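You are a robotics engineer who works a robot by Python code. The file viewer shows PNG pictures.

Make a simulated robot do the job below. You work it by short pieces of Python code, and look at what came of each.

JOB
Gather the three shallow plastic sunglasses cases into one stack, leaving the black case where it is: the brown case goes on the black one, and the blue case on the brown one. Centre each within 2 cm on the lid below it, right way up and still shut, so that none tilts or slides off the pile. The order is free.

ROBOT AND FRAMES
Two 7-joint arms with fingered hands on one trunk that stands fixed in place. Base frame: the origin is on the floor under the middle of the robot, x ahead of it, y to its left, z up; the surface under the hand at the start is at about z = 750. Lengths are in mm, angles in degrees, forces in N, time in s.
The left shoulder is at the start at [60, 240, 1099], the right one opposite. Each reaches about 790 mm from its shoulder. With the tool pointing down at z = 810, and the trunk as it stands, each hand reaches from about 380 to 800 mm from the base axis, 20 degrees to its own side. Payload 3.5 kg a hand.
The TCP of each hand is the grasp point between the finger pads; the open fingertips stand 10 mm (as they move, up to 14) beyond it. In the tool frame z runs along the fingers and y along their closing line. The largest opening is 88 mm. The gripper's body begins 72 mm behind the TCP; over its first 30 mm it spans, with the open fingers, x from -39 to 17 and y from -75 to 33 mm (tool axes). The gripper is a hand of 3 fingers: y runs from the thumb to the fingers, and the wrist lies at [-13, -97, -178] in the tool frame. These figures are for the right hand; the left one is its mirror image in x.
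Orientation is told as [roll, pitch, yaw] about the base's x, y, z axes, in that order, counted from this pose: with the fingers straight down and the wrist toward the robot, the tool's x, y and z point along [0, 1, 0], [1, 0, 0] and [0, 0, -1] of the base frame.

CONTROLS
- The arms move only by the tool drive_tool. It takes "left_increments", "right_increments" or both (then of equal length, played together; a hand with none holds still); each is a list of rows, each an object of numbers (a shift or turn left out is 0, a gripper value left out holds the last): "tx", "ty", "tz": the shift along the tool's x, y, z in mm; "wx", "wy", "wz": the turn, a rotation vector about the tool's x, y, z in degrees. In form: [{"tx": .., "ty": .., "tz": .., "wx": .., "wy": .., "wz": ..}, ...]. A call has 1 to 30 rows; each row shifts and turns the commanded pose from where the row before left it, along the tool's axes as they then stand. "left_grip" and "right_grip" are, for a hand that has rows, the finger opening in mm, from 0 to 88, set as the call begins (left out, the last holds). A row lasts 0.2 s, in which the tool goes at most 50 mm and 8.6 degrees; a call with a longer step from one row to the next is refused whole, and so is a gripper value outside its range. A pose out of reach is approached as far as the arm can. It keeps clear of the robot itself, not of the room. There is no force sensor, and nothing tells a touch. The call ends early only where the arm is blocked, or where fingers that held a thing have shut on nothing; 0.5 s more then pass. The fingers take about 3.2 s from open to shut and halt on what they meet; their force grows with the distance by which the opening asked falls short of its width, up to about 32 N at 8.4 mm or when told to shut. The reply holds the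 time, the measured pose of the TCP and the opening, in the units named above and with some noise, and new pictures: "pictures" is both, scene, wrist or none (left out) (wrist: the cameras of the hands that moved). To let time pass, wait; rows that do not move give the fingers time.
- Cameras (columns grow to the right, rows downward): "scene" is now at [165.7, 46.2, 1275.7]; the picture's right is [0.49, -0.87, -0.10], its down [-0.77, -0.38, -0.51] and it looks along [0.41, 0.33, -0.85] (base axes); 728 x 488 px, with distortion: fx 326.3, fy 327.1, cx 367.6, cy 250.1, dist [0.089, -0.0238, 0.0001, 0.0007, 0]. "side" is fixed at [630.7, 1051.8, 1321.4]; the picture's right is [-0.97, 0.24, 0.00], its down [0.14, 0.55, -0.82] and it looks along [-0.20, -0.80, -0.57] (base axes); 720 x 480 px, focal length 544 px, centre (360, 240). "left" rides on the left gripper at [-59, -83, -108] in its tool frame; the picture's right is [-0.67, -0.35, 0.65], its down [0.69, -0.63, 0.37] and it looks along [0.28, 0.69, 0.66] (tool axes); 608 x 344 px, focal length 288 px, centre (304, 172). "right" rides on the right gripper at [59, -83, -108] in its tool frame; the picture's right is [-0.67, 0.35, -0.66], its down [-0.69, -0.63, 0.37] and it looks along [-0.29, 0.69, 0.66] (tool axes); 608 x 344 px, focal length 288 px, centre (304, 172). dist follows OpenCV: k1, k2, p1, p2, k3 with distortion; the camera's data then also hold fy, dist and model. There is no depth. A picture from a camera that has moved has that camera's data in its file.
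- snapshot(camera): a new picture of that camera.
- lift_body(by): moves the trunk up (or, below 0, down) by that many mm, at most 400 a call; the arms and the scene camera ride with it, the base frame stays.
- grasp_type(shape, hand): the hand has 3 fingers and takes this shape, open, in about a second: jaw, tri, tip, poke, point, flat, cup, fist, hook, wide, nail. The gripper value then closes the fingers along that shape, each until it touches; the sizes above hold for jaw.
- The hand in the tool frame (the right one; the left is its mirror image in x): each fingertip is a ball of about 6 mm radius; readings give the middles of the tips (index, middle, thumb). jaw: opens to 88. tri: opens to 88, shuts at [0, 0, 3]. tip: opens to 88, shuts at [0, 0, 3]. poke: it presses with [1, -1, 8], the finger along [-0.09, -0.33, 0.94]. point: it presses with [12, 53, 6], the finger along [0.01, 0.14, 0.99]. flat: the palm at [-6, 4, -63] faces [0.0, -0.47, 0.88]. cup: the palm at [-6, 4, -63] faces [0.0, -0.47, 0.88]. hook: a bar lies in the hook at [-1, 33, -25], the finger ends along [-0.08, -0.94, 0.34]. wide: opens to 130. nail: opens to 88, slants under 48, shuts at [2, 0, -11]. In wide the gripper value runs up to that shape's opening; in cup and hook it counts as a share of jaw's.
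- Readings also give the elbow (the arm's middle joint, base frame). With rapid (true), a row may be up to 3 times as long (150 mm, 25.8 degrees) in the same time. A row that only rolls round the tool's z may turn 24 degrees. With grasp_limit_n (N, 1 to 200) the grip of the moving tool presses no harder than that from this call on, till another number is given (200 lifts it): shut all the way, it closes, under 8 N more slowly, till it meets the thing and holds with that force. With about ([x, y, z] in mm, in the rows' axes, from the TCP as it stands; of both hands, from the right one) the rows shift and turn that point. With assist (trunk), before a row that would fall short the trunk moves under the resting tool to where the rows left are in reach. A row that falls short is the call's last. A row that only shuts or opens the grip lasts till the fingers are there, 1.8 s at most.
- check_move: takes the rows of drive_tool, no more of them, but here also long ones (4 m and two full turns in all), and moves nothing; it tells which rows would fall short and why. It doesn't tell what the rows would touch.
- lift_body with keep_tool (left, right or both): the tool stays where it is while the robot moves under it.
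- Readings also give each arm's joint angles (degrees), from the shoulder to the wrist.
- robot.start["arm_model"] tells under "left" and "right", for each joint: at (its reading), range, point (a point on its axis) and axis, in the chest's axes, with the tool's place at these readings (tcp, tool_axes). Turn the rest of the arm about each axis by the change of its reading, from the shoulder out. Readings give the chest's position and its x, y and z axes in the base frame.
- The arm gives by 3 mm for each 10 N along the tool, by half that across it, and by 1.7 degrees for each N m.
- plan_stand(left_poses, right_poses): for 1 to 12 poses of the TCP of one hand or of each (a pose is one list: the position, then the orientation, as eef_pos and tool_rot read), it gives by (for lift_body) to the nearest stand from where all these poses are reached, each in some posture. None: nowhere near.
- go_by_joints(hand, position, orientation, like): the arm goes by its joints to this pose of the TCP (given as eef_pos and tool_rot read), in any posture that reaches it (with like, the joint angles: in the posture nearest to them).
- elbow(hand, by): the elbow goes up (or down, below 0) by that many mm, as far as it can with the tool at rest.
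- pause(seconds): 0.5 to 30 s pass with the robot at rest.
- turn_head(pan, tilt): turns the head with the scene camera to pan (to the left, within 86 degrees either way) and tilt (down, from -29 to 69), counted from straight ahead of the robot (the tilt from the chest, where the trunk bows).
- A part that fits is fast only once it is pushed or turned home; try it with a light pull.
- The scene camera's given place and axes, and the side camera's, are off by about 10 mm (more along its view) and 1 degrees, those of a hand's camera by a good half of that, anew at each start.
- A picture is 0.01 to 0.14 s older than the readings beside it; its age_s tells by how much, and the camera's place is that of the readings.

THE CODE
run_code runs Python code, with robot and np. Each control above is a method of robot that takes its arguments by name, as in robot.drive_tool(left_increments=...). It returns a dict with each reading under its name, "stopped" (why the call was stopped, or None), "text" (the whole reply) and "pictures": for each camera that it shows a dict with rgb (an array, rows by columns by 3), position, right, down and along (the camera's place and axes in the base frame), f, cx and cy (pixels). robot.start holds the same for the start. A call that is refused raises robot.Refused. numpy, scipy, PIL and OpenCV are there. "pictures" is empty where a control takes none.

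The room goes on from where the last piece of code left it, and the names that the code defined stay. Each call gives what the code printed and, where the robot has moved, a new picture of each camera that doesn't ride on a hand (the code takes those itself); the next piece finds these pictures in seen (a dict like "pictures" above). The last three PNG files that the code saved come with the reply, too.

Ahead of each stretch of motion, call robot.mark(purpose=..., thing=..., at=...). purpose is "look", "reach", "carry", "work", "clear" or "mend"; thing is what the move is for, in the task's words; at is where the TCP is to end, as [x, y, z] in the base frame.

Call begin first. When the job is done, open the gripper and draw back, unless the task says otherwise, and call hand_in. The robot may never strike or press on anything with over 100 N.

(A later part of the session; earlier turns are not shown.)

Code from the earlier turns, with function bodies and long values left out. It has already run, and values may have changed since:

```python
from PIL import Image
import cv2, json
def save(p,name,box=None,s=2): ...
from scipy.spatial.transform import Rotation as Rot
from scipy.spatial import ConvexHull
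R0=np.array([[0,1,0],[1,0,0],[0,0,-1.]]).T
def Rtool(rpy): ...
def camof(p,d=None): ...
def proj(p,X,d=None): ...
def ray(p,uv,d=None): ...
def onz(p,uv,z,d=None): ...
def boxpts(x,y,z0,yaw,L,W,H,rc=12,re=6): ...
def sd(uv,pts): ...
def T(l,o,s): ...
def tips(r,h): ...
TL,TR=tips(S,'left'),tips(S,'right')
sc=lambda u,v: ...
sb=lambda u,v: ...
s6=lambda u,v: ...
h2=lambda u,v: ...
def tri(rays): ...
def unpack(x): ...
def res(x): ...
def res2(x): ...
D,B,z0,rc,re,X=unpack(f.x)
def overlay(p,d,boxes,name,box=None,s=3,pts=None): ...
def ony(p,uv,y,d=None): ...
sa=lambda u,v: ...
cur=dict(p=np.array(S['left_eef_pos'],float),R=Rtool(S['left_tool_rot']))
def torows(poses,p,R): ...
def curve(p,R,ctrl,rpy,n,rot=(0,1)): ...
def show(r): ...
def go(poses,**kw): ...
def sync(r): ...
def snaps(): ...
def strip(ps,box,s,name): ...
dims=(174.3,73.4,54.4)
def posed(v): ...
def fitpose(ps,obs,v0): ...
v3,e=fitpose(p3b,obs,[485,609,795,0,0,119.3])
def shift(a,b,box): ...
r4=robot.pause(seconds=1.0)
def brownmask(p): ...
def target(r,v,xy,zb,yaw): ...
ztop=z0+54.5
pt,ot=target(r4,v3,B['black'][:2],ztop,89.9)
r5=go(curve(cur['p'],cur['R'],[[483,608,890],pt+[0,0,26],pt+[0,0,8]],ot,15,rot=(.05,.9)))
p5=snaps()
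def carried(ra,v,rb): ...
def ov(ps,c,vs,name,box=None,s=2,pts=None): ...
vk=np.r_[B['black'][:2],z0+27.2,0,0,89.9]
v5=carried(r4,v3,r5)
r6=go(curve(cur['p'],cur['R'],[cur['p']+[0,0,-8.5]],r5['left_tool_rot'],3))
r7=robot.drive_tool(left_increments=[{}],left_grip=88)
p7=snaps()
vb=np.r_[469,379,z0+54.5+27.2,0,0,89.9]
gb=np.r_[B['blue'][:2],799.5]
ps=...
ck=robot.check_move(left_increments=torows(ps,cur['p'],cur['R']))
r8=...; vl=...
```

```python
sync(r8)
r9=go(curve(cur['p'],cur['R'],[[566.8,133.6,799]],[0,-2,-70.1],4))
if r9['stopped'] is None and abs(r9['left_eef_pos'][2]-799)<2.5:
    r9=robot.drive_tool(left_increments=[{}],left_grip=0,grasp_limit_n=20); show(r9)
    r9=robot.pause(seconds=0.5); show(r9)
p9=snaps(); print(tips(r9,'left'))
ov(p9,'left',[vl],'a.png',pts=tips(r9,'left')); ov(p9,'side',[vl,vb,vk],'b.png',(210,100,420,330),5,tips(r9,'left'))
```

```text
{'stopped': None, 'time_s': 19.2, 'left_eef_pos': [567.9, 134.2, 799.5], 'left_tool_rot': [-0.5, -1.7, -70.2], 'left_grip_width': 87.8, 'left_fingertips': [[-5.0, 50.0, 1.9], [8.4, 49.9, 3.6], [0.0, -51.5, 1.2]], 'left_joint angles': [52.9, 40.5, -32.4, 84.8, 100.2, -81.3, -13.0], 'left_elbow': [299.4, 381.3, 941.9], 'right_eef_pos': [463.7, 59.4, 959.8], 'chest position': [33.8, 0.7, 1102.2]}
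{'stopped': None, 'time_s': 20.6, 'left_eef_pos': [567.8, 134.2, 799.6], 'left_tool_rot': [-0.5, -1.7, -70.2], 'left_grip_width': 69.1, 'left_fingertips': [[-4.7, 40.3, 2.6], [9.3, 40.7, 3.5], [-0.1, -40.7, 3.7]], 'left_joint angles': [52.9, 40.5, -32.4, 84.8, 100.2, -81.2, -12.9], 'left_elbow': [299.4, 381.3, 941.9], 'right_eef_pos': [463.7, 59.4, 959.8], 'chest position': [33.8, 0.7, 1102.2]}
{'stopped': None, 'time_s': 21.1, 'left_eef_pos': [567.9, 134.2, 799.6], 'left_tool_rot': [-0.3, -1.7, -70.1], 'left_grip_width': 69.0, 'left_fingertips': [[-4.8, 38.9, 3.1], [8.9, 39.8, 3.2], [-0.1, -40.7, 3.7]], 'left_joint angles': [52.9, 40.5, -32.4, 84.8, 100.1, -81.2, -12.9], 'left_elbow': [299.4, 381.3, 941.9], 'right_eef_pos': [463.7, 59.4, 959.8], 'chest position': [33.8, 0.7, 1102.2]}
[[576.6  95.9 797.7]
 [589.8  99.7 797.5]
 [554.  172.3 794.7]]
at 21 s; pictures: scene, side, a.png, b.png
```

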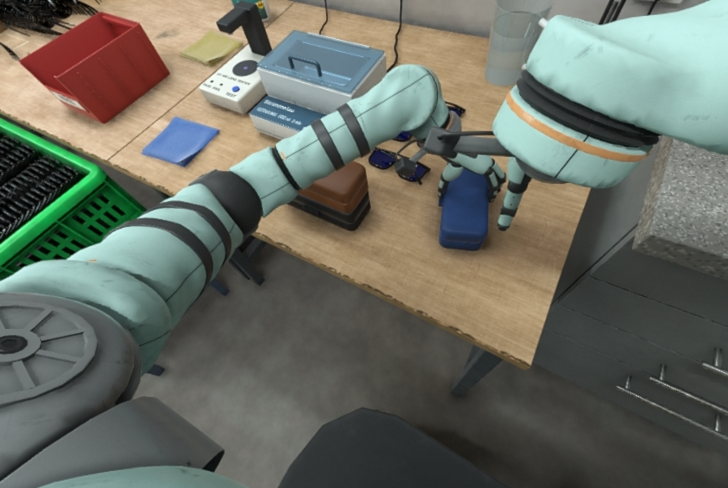

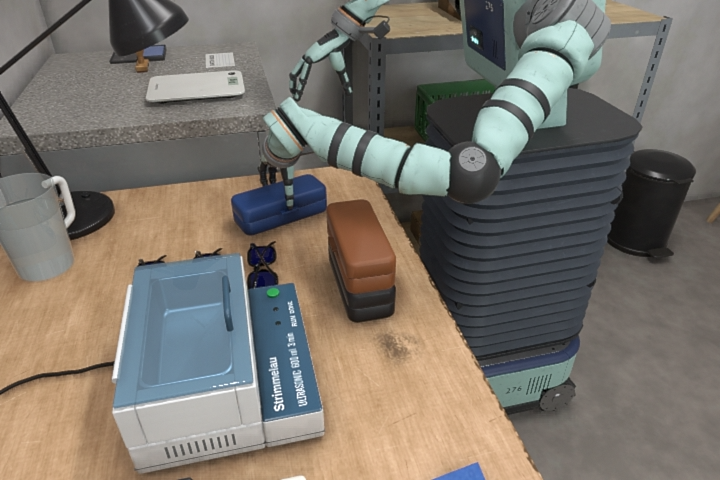

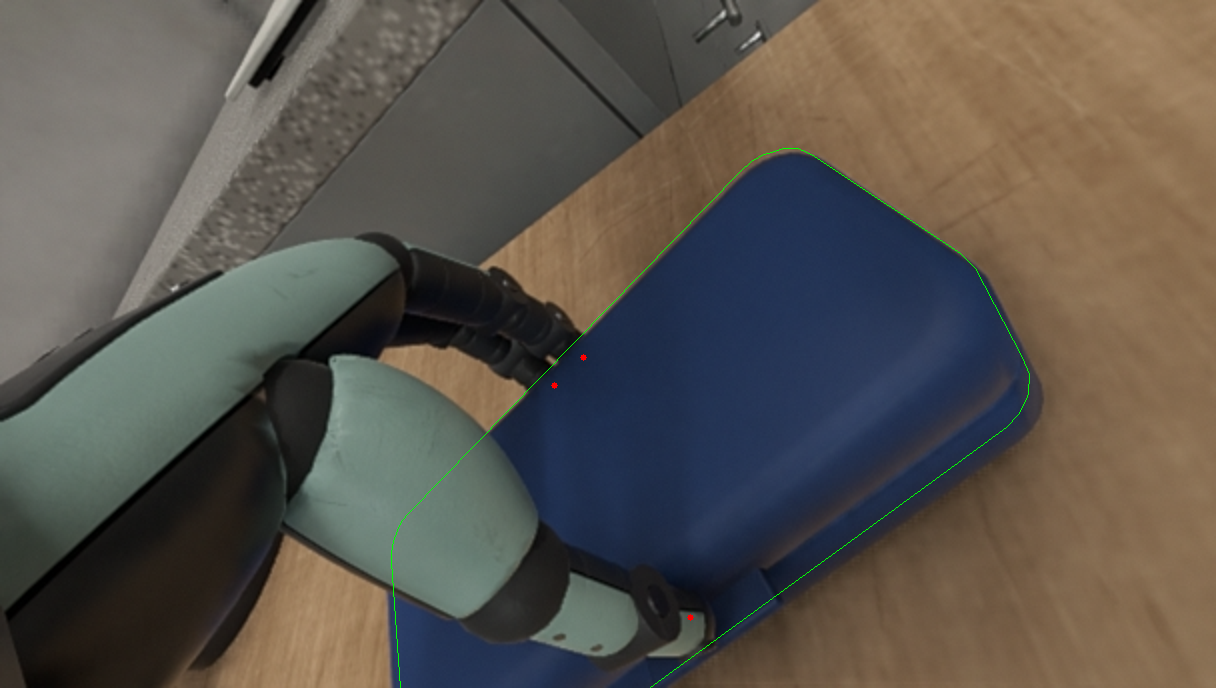

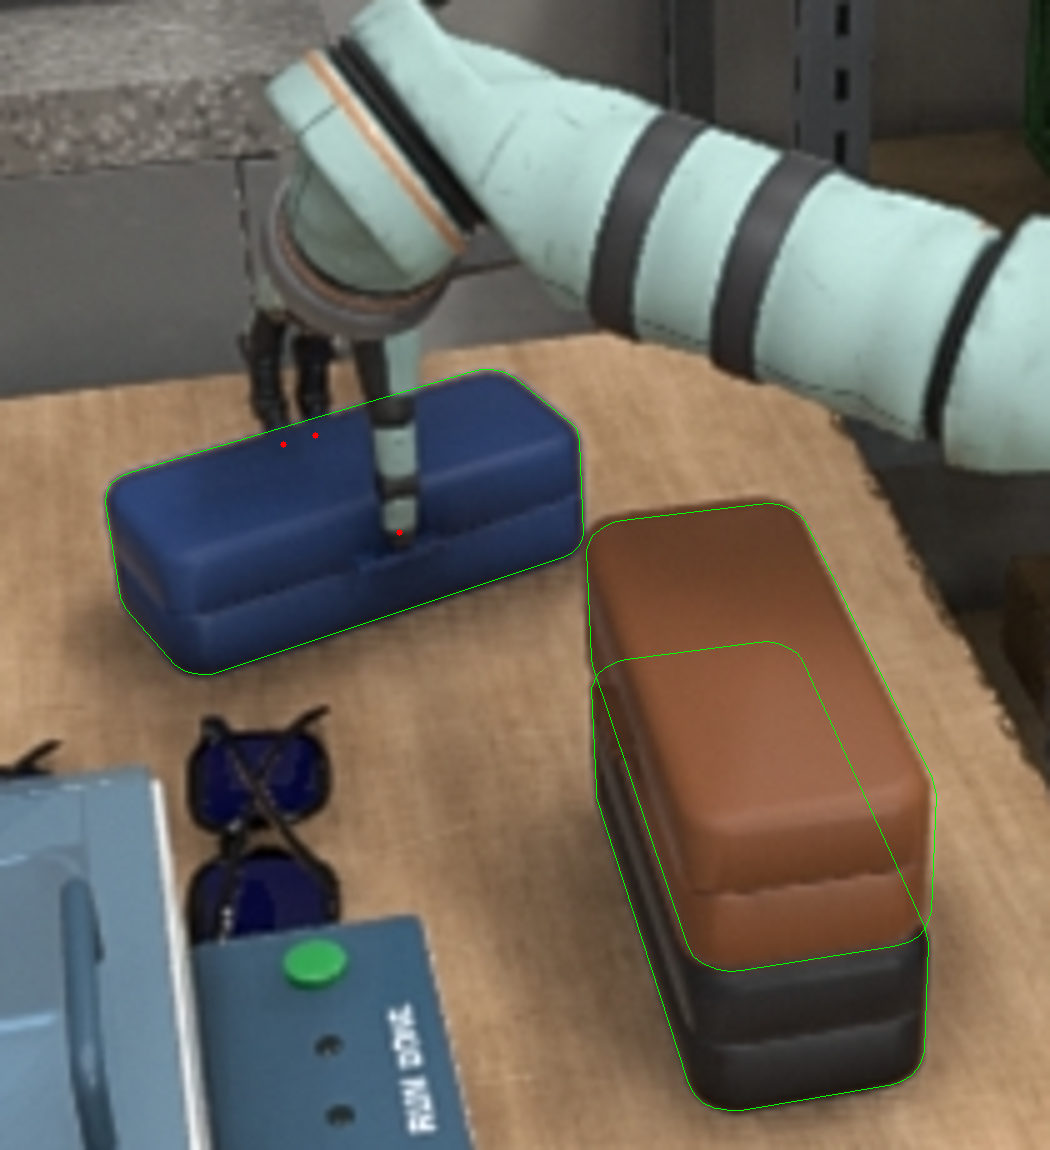

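```python
robot.mark(purpose='carry',thing='blue case',at=[470,378,909])
sync(r9)
r10=go(curve(cur['p'],cur['R'],[cur['p']+[0,0,24]],r9['left_tool_rot'],4))
p10=snaps()
v9=np.r_[567.5,134.5,z0+27.2,0,0,19.5]
v10=carried(r9,v9,r10); print(v10)
ov(p10,'left',[v10],'a.png',pts=tips(r10,'left')); ov(p10,'side',[v10,vb,vk],'b.png',(210,100,420,330),5,tips(r10,'left')); ov(p10,'scene',[v10,vb,vk],'c.png',(250,100,540,280),5)
```

```text
{'stopped': None, 'time_s': 22.4, 'left_eef_pos': [567.2, 135.0, 822.1], 'left_tool_rot': [-0.3, -1.7, -70.1], 'left_grip_width': 69.0, 'left_fingertips': [[-5.4, 40.4, 2.6], [8.9, 39.8, 3.2], [-0.9, -40.8, 3.2]], 'left_joint angles': [54.8, 42.2, -32.3, 86.8, 102.2, -83.1, -9.9], 'left_elbow': [307.0, 388.3, 953.5], 'right_eef_pos': [463.7, 59.4, 959.8], 'chest position': [33.9, 0.7, 1102.2]}
[566.8 135.3 803.5   0.    0.   19.5]
at 22 s; pictures: scene, side, a.png, b.png, c.png
```

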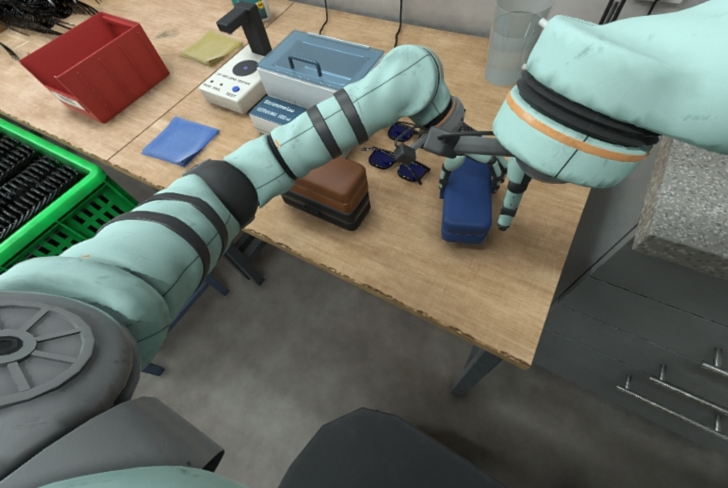

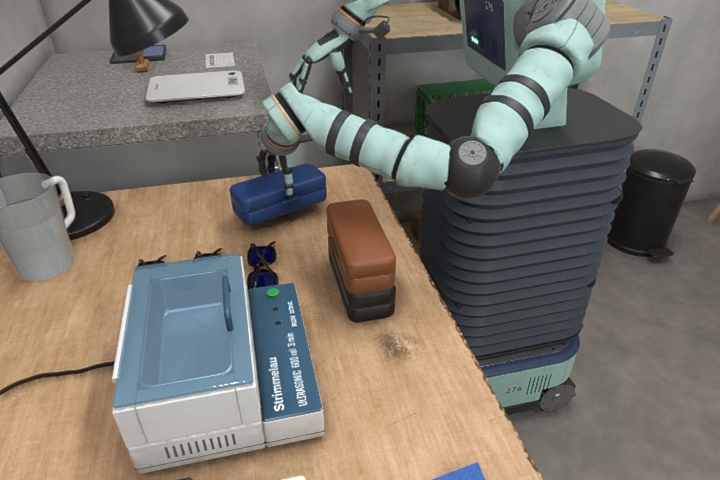

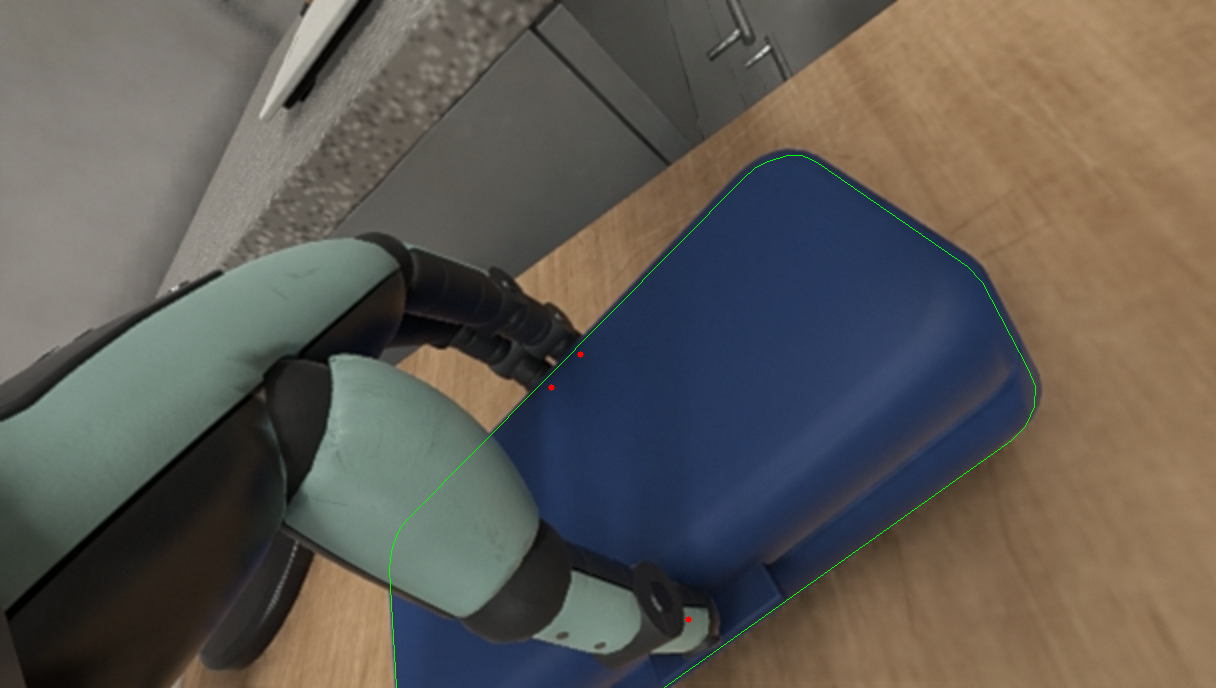

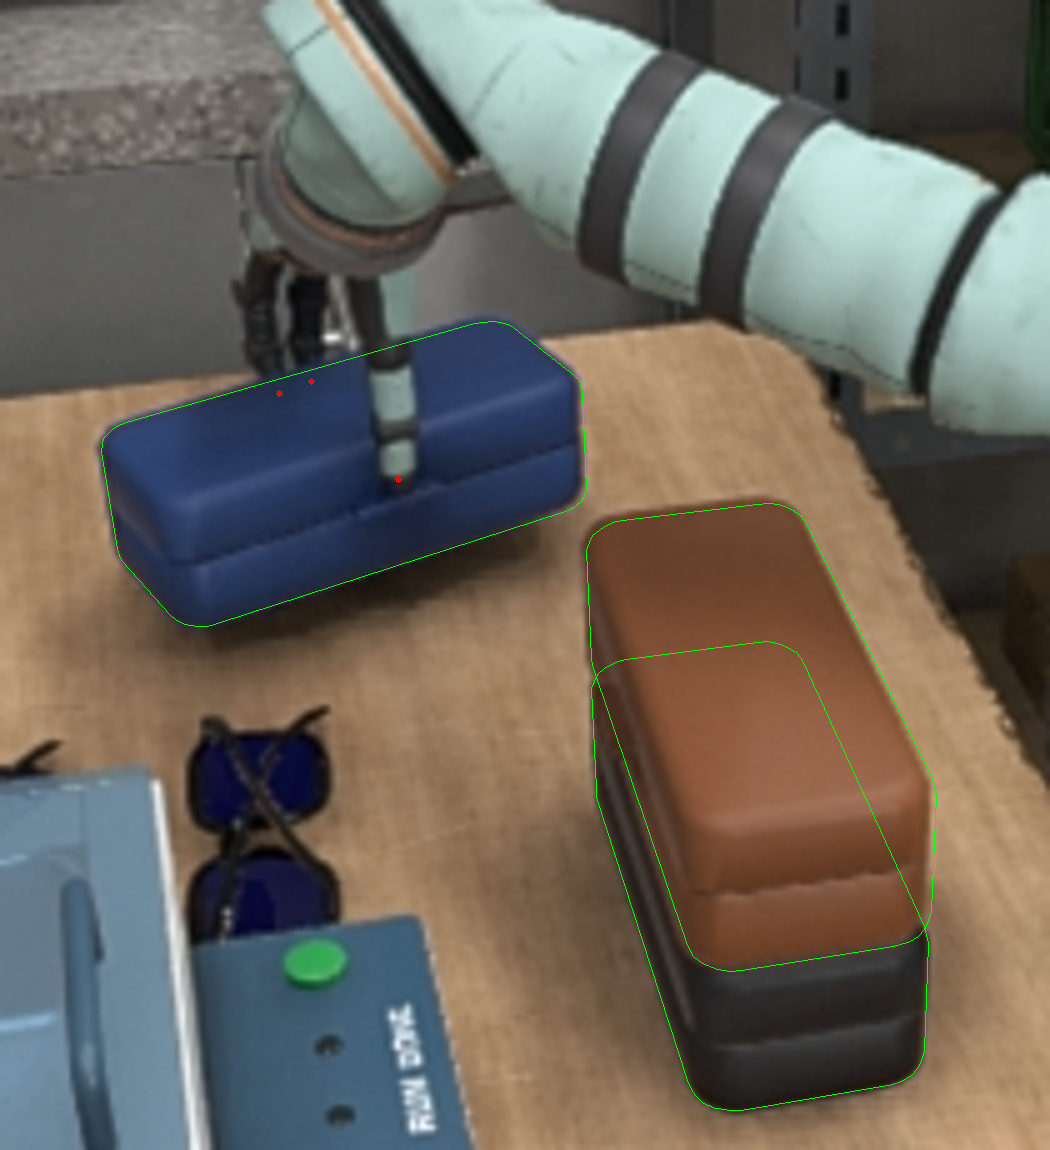

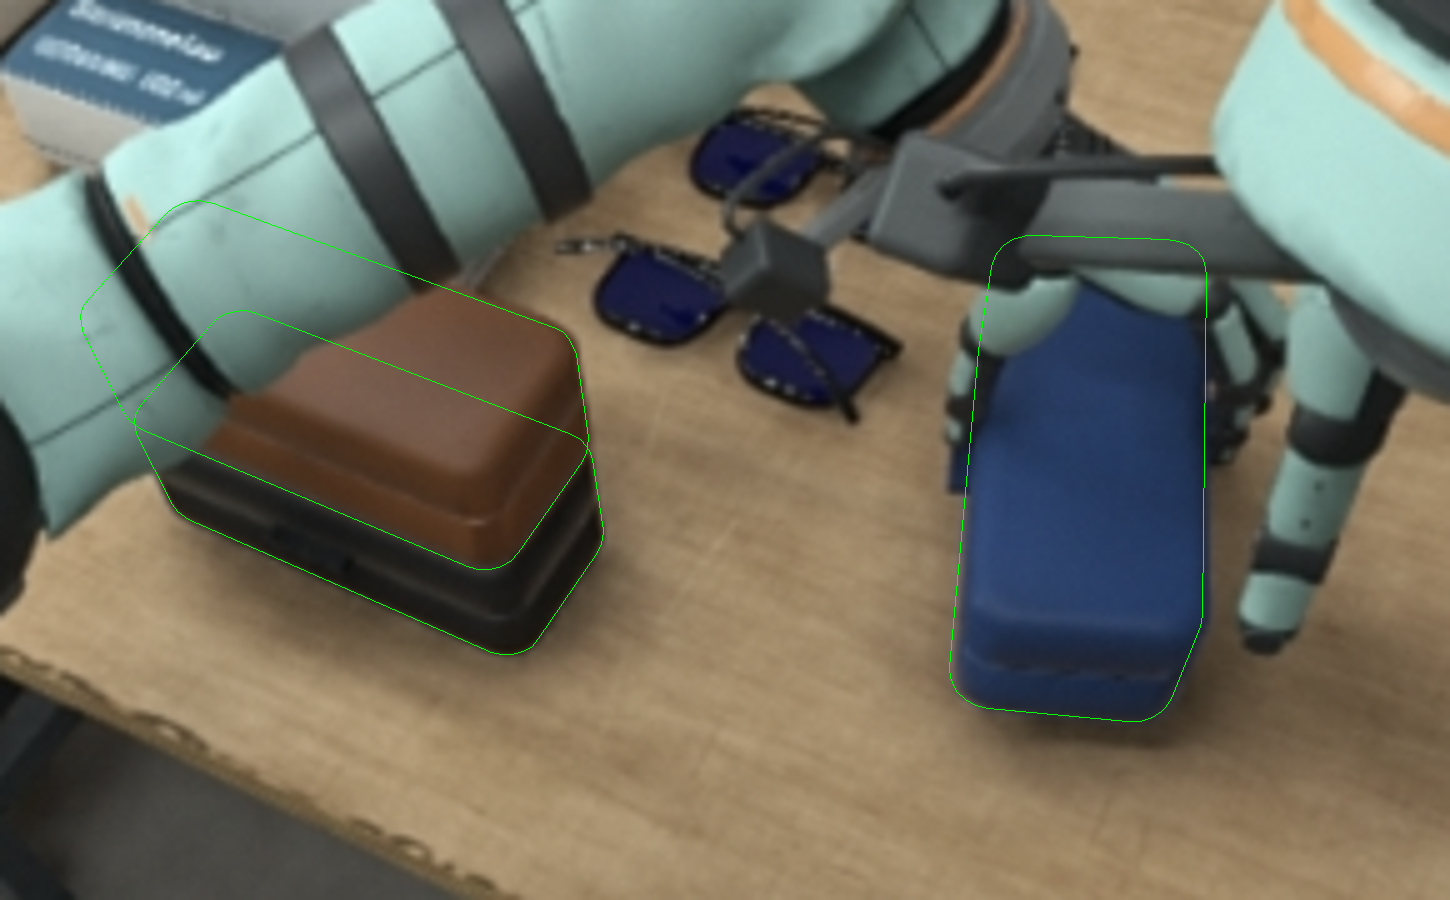

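```python
v10=np.r_[566.5,134,804,0,0,19.9]
pt,ot=target(r10,v10,[470.3,378.5],z0+109,89.9); print(pt,ot)
sync(r10)
ps=curve(cur['p'],cur['R'],[[564,150,945],pt+[0,0,30],pt+[0,0,9]],ot,17,rot=(.08,.92))
gap=[];dr=[]
for q,Q in ps:
    P_=(posed(v10)-cur['p'])@cur['R']@Q.T+q
    if P_[:,1].max()>275: gap.append(P_[:,2].min()-(z0+109))
    dr.append(min(np.linalg.norm(P_[:,None]-TR[None],axis=2).min(),np.linalg.norm(q+Q@[-59,-83,-108]-[382,118,1067])))
print(np.array(gap),min(dr))
ck=robot.check_move(left_increments=torows(ps,cur['p'],cur['R'])); print(ck['text'])
if 'every row is in reach' in ck['text'] and min(gap)>8 and min(dr)>70:
    robot.mark(purpose='carry',thing='blue case',at=pt.tolist())
    r11=go(ps); p11=snaps()
    v11=carried(r10,v10,r11); print(v11)
    ov(p11,'left',[v11,vb,vk],'a.png'); ov(p11,'side',[v11,vb,vk],'b.png',(300,140,440,340),6); ov(p11,'scene',[v11,vb,vk],'c.png',(240,110,400,250),8)
```

```text
[469.6 379.5 908.1] [-0.3 -1.7 -0.1]
[28.1 32.9 33.3 32.  30.1 27.3 23.5 18.4 12.2  9. ] 51.144753604330866
every row is in reach
left fingertips at the last pose, as now bent (base frame): [[509.0, 374.0, 915.0], [509.0, 388.0, 915.0], [428.0, 378.0, 912.0]]
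at 22 s; pictures: scene, side
```

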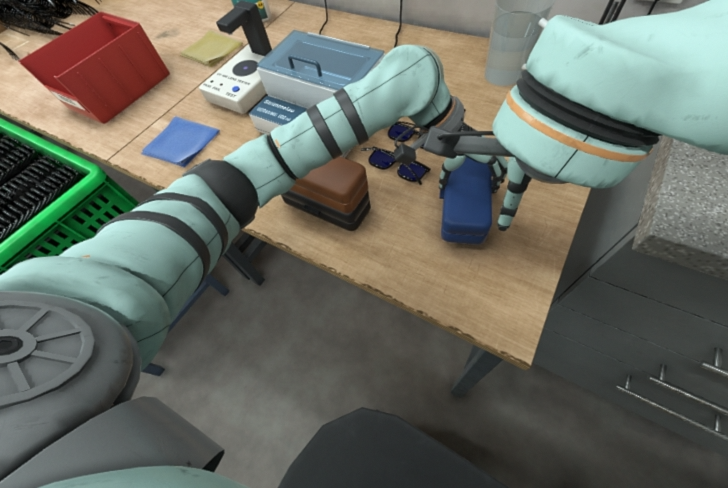

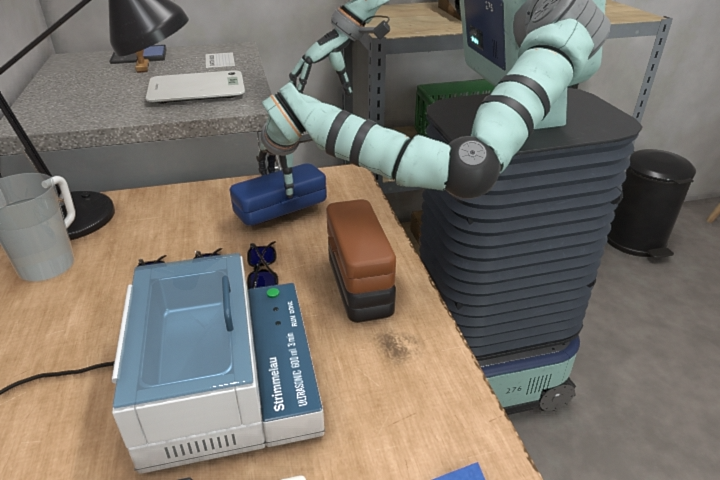

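```python
ps=curve(cur['p'],cur['R'],[[556,178,945],pt+[0,0,30],pt+[0,0,9]],ot,17,rot=(.1,.94))
gap=[];dr=[]
for q,Q in ps:
    P_=(posed(v10)-cur['p'])@cur['R']@Q.T+q
    if P_[:,1].max()>275: gap.append(P_[:,2].min()-(z0+109))
    dr.append(min(np.linalg.norm(P_[:,None]-TR[None],axis=2).min(),np.linalg.norm(q+Q@[-59,-83,-108]-[382,118,1067])))
print(np.array(gap),min(dr))
ck=robot.check_move(left_increments=torows(ps,cur['p'],cur['R'])); print(ck['text'])
if 'every row is in reach' in ck['text'] and min(gap)>8 and min(dr)>60:
    robot.mark(purpose='carry',thing='blue case',at=pt.tolist())
    r11=go(ps); p11=snaps()
    v11=carried(r10,v10,r11); print(v11)
    ov(p11,'left',[v11,vb,vk],'a.png'); ov(p11,'side',[v11,vb,vk],'b.png',(300,140,440,340),6); ov(p11,'scene',[v11,vb,vk],'c.png',(240,110,400,250),8)
```

```text
[11.  24.  31.5 33.5 32.5 30.6 27.8 23.9 18.6 12.2  9. ] 64.06772635674328
every row is in reach
left fingertips at the last pose, as now bent (base frame): [[509.0, 374.0, 915.0], [509.0, 388.0, 915.0], [428.0, 378.0, 912.0]]
{'stopped': None, 'time_s': 26.1, 'left_eef_pos': [469.2, 378.8, 915.5], 'left_tool_rot': [-0.6, -1.9, 0.1], 'left_grip_width': 69.3, 'left_fingertips': [[-5.4, 40.4, 2.6], [8.9, 39.8, 3.2], [0.1, -40.7, 2.9]], 'left_joint angles': [10.1, 91.7, 0.4, 123.9, 83.0, -68.0, 63.7], 'left_elbow': [117.2, 540.5, 1101.6], 'right_eef_pos': [464.3, 58.8, 959.5], 'chest position': [32.0, 2.5, 1102.0]}
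[470.  377.7 897.4  -0.2   0.3  90.1]
at 26 s; pictures: scene, side, a.png, b.png, c.png
```

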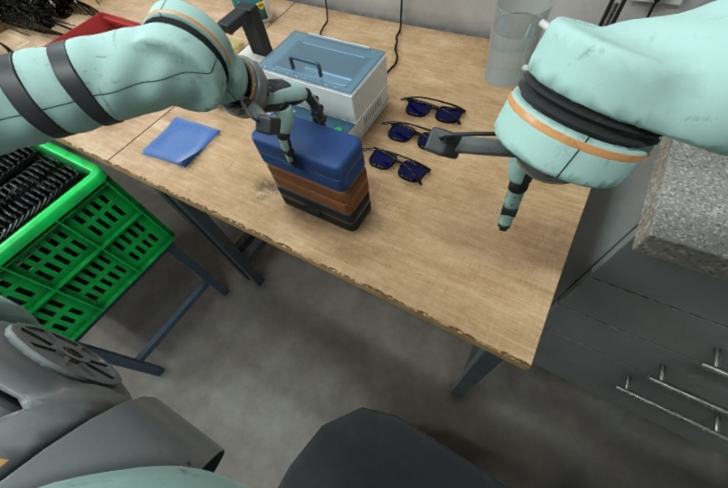

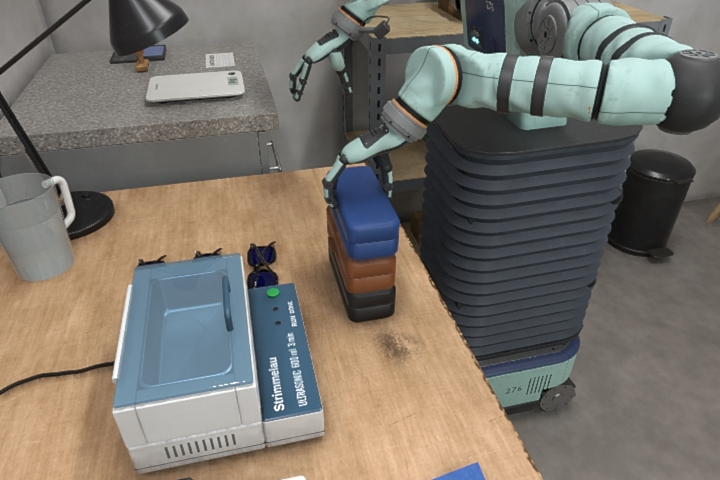

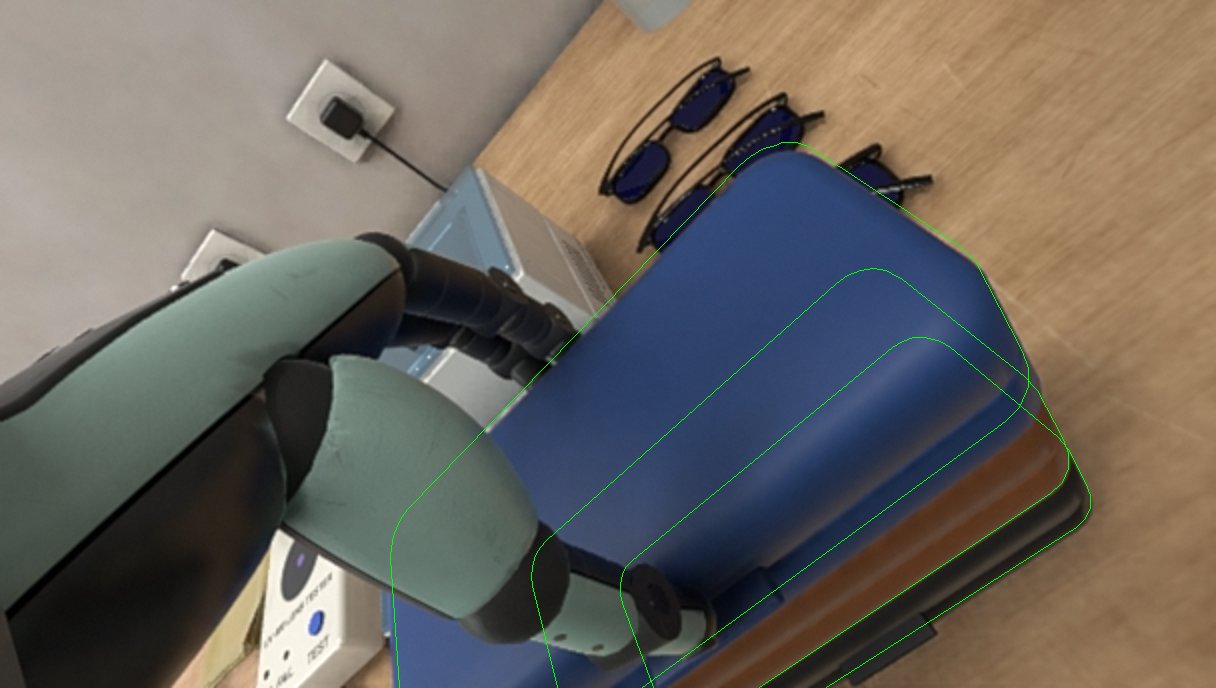

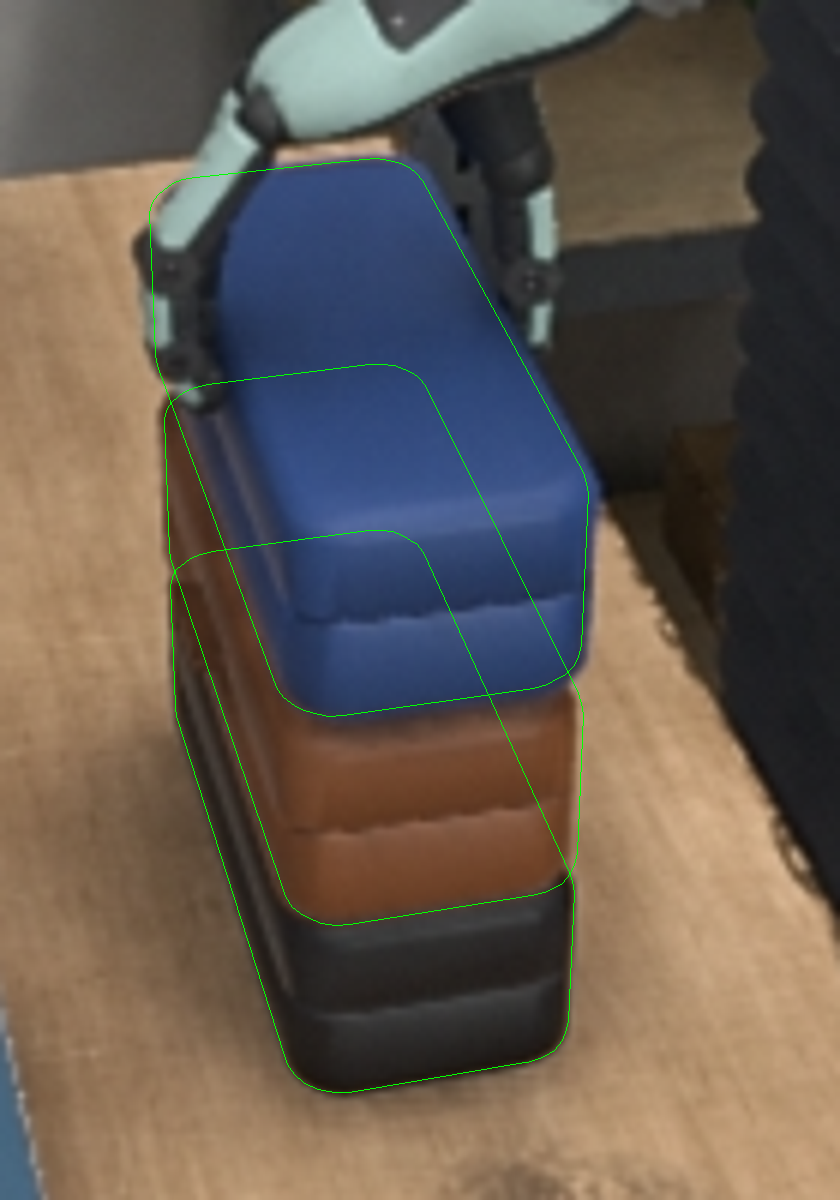

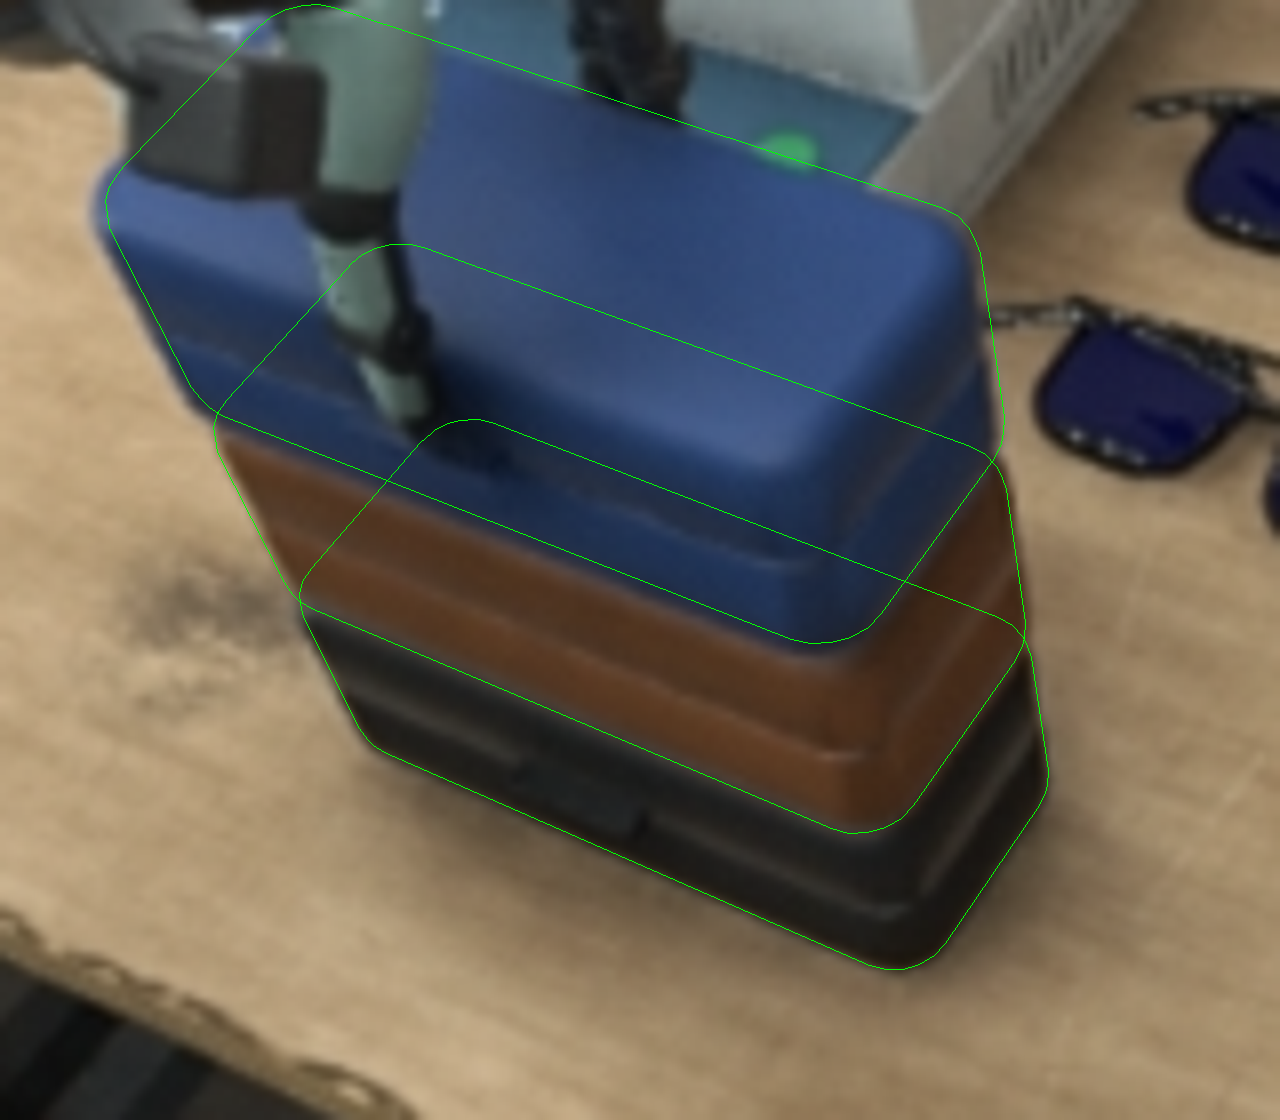

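```python
sync(r11)
r12=go(curve(cur['p'],cur['R'],[cur['p']+[2,0,-3],cur['p']+[2,0,-8]],r11['left_tool_rot'],3))
robot.mark(purpose='clear',thing='blue case',at=[430,400,1000])
r13=robot.drive_tool(left_increments=[{}],left_grip=88); show(r13)
p13=snaps(); vt=np.r_[470,378.5,z0+109+27.2,0,0,89.9]
print(tips(r13,'left'))
ov(p13,'left',[vt],'a.png'); ov(p13,'side',[vt,vb,vk],'b.png',(300,140,440,340),6)
```

```text
{'stopped': None, 'time_s': 27.0, 'left_eef_pos': [470.8, 378.7, 911.3], 'left_tool_rot': [-0.6, -2.1, 0.1], 'left_grip_width': 69.3, 'left_fingertips': [[-5.4, 40.4, 2.6], [8.9, 39.8, 3.2], [0.1, -40.7, 2.9]], 'left_joint angles': [11.5, 90.7, -1.4, 123.4, 81.9, -68.0, 63.7], 'left_elbow': [116.0, 541.2, 1094.1], 'right_eef_pos': [462.6, 58.2, 959.7], 'chest position': [31.8, 1.5, 1103.3]}
{'stopped': None, 'time_s': 28.7, 'left_eef_pos': [470.8, 378.7, 907.9], 'left_tool_rot': [-0.6, -2.0, 0.0], 'left_grip_width': 81.0, 'left_fingertips': [[-5.4, 49.1, 1.8], [9.4, 50.2, 2.9], [0.1, -51.5, 1.1]], 'left_joint angles': [11.6, 90.4, -1.8, 123.4, 81.6, -68.0, 63.6], 'left_elbow': [117.7, 537.8, 1098.1], 'right_eef_pos': [463.5, 59.6, 959.0], 'chest position': [32.8, 1.1, 1102.2]}
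[[519.9 373.3 907.9]
 [521.1 388.1 906.7]
 [419.4 378.8 905. ]]
at 29 s; pictures: scene, side, a.png, b.png
```

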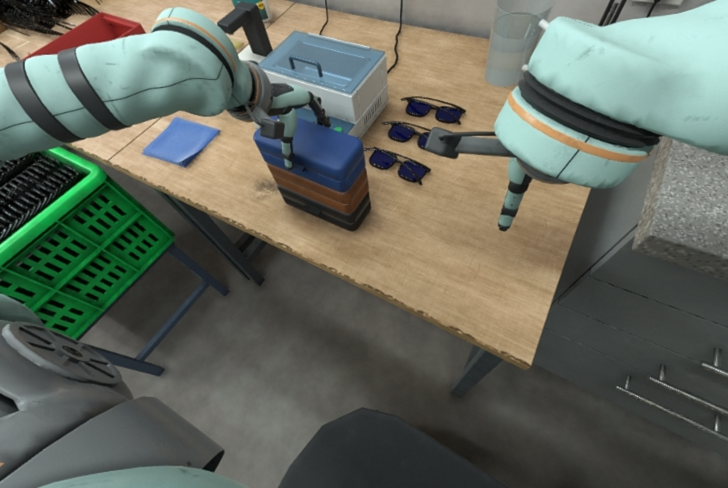

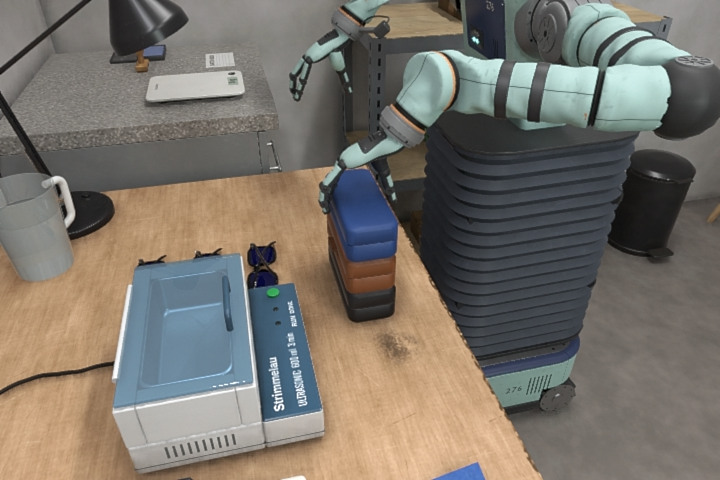

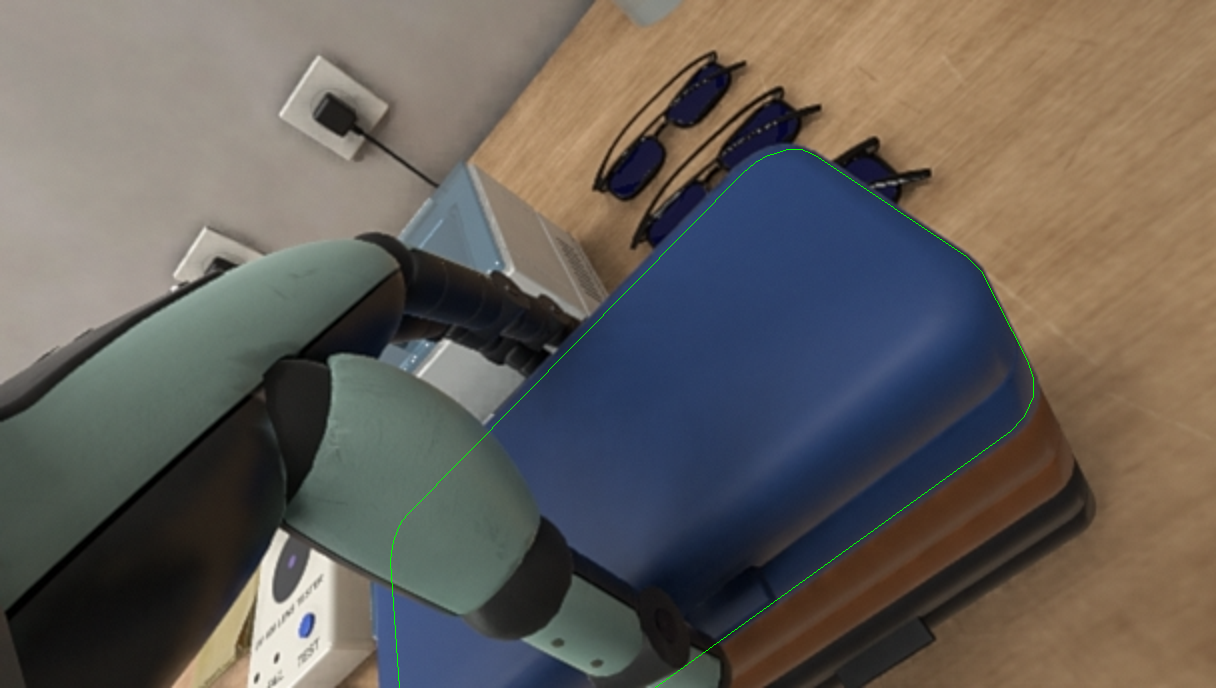

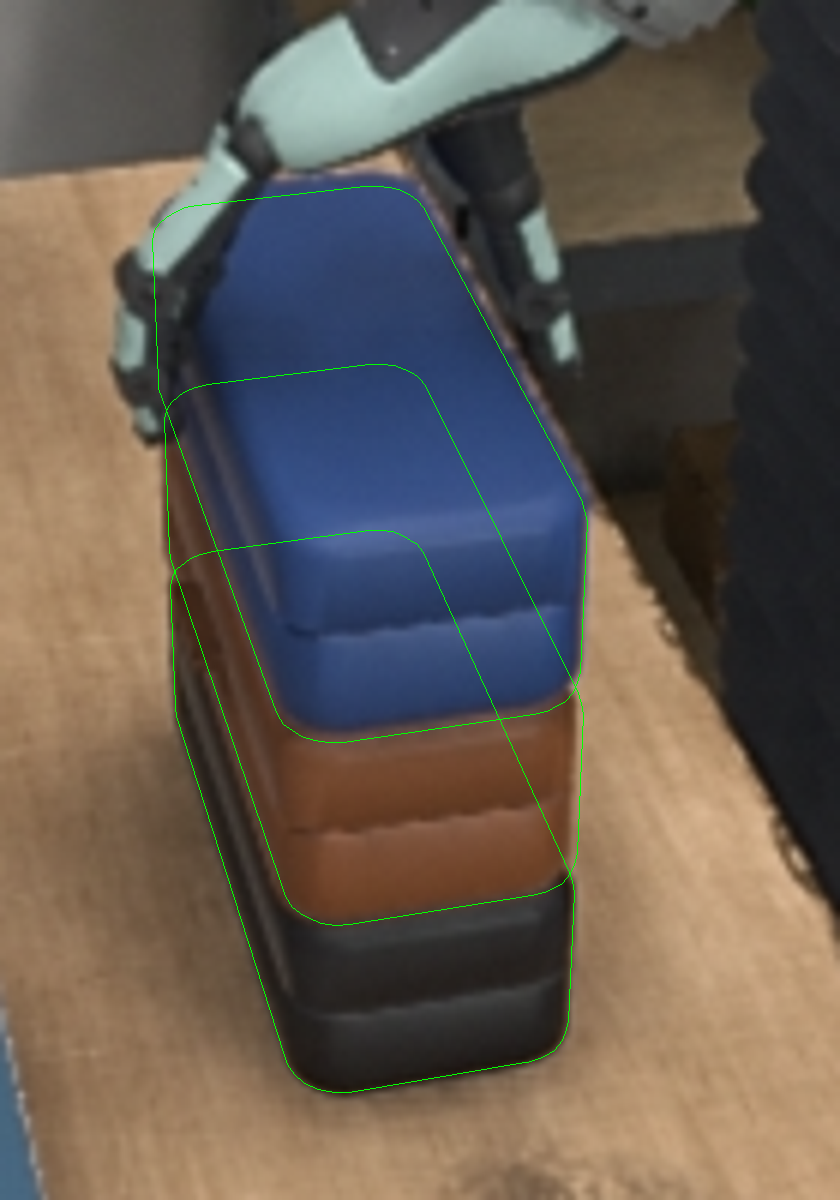

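```python
sync(r13)
ps=curve(cur['p'],cur['R'],[cur['p']+[0,0,30],cur['p']+[0,0,70],[425,430,1005]],[0,-2,0],9,rot=(.4,1))
ck=robot.check_move(left_increments=torows(ps,cur['p'],cur['R'])); print(ck['text'])
if 'every row is in reach' in ck['text']:
    robot.mark(purpose='clear',thing='blue case',at=[425,430,1005])
    r14=go(ps); p14=snaps()
    save(p14['left'],'a.png'); save(p14['side'],'b.png',(300,140,440,340),6); save(p14['scene'],'c.png',(240,110,400,250),8)
```

```text
every row is in reach
left fingertips at the last pose, as now bent (base frame): [[474.0, 425.0, 1005.0], [475.0, 440.0, 1005.0], [374.0, 429.0, 1003.0]]
{'stopped': None, 'time_s': 33.0, 'left_eef_pos': [424.1, 428.6, 1005.7], 'left_tool_rot': [-0.1, -2.3, -0.2], 'left_grip_width': 81.0, 'left_fingertips': [[-5.4, 49.1, 1.8], [9.4, 50.2, 2.9], [0.1, -51.5, 1.1]], 'left_joint angles': [-9.0, 84.6, 40.8, 122.4, 105.6, -89.2, 53.9], 'left_elbow': [66.5, 543.6, 1082.9], 'right_eef_pos': [463.5, 59.7, 959.0], 'chest position': [33.1, 1.9, 1102.3]}
at 33 s; pictures: scene, side, a.png, b.png, c.png
```

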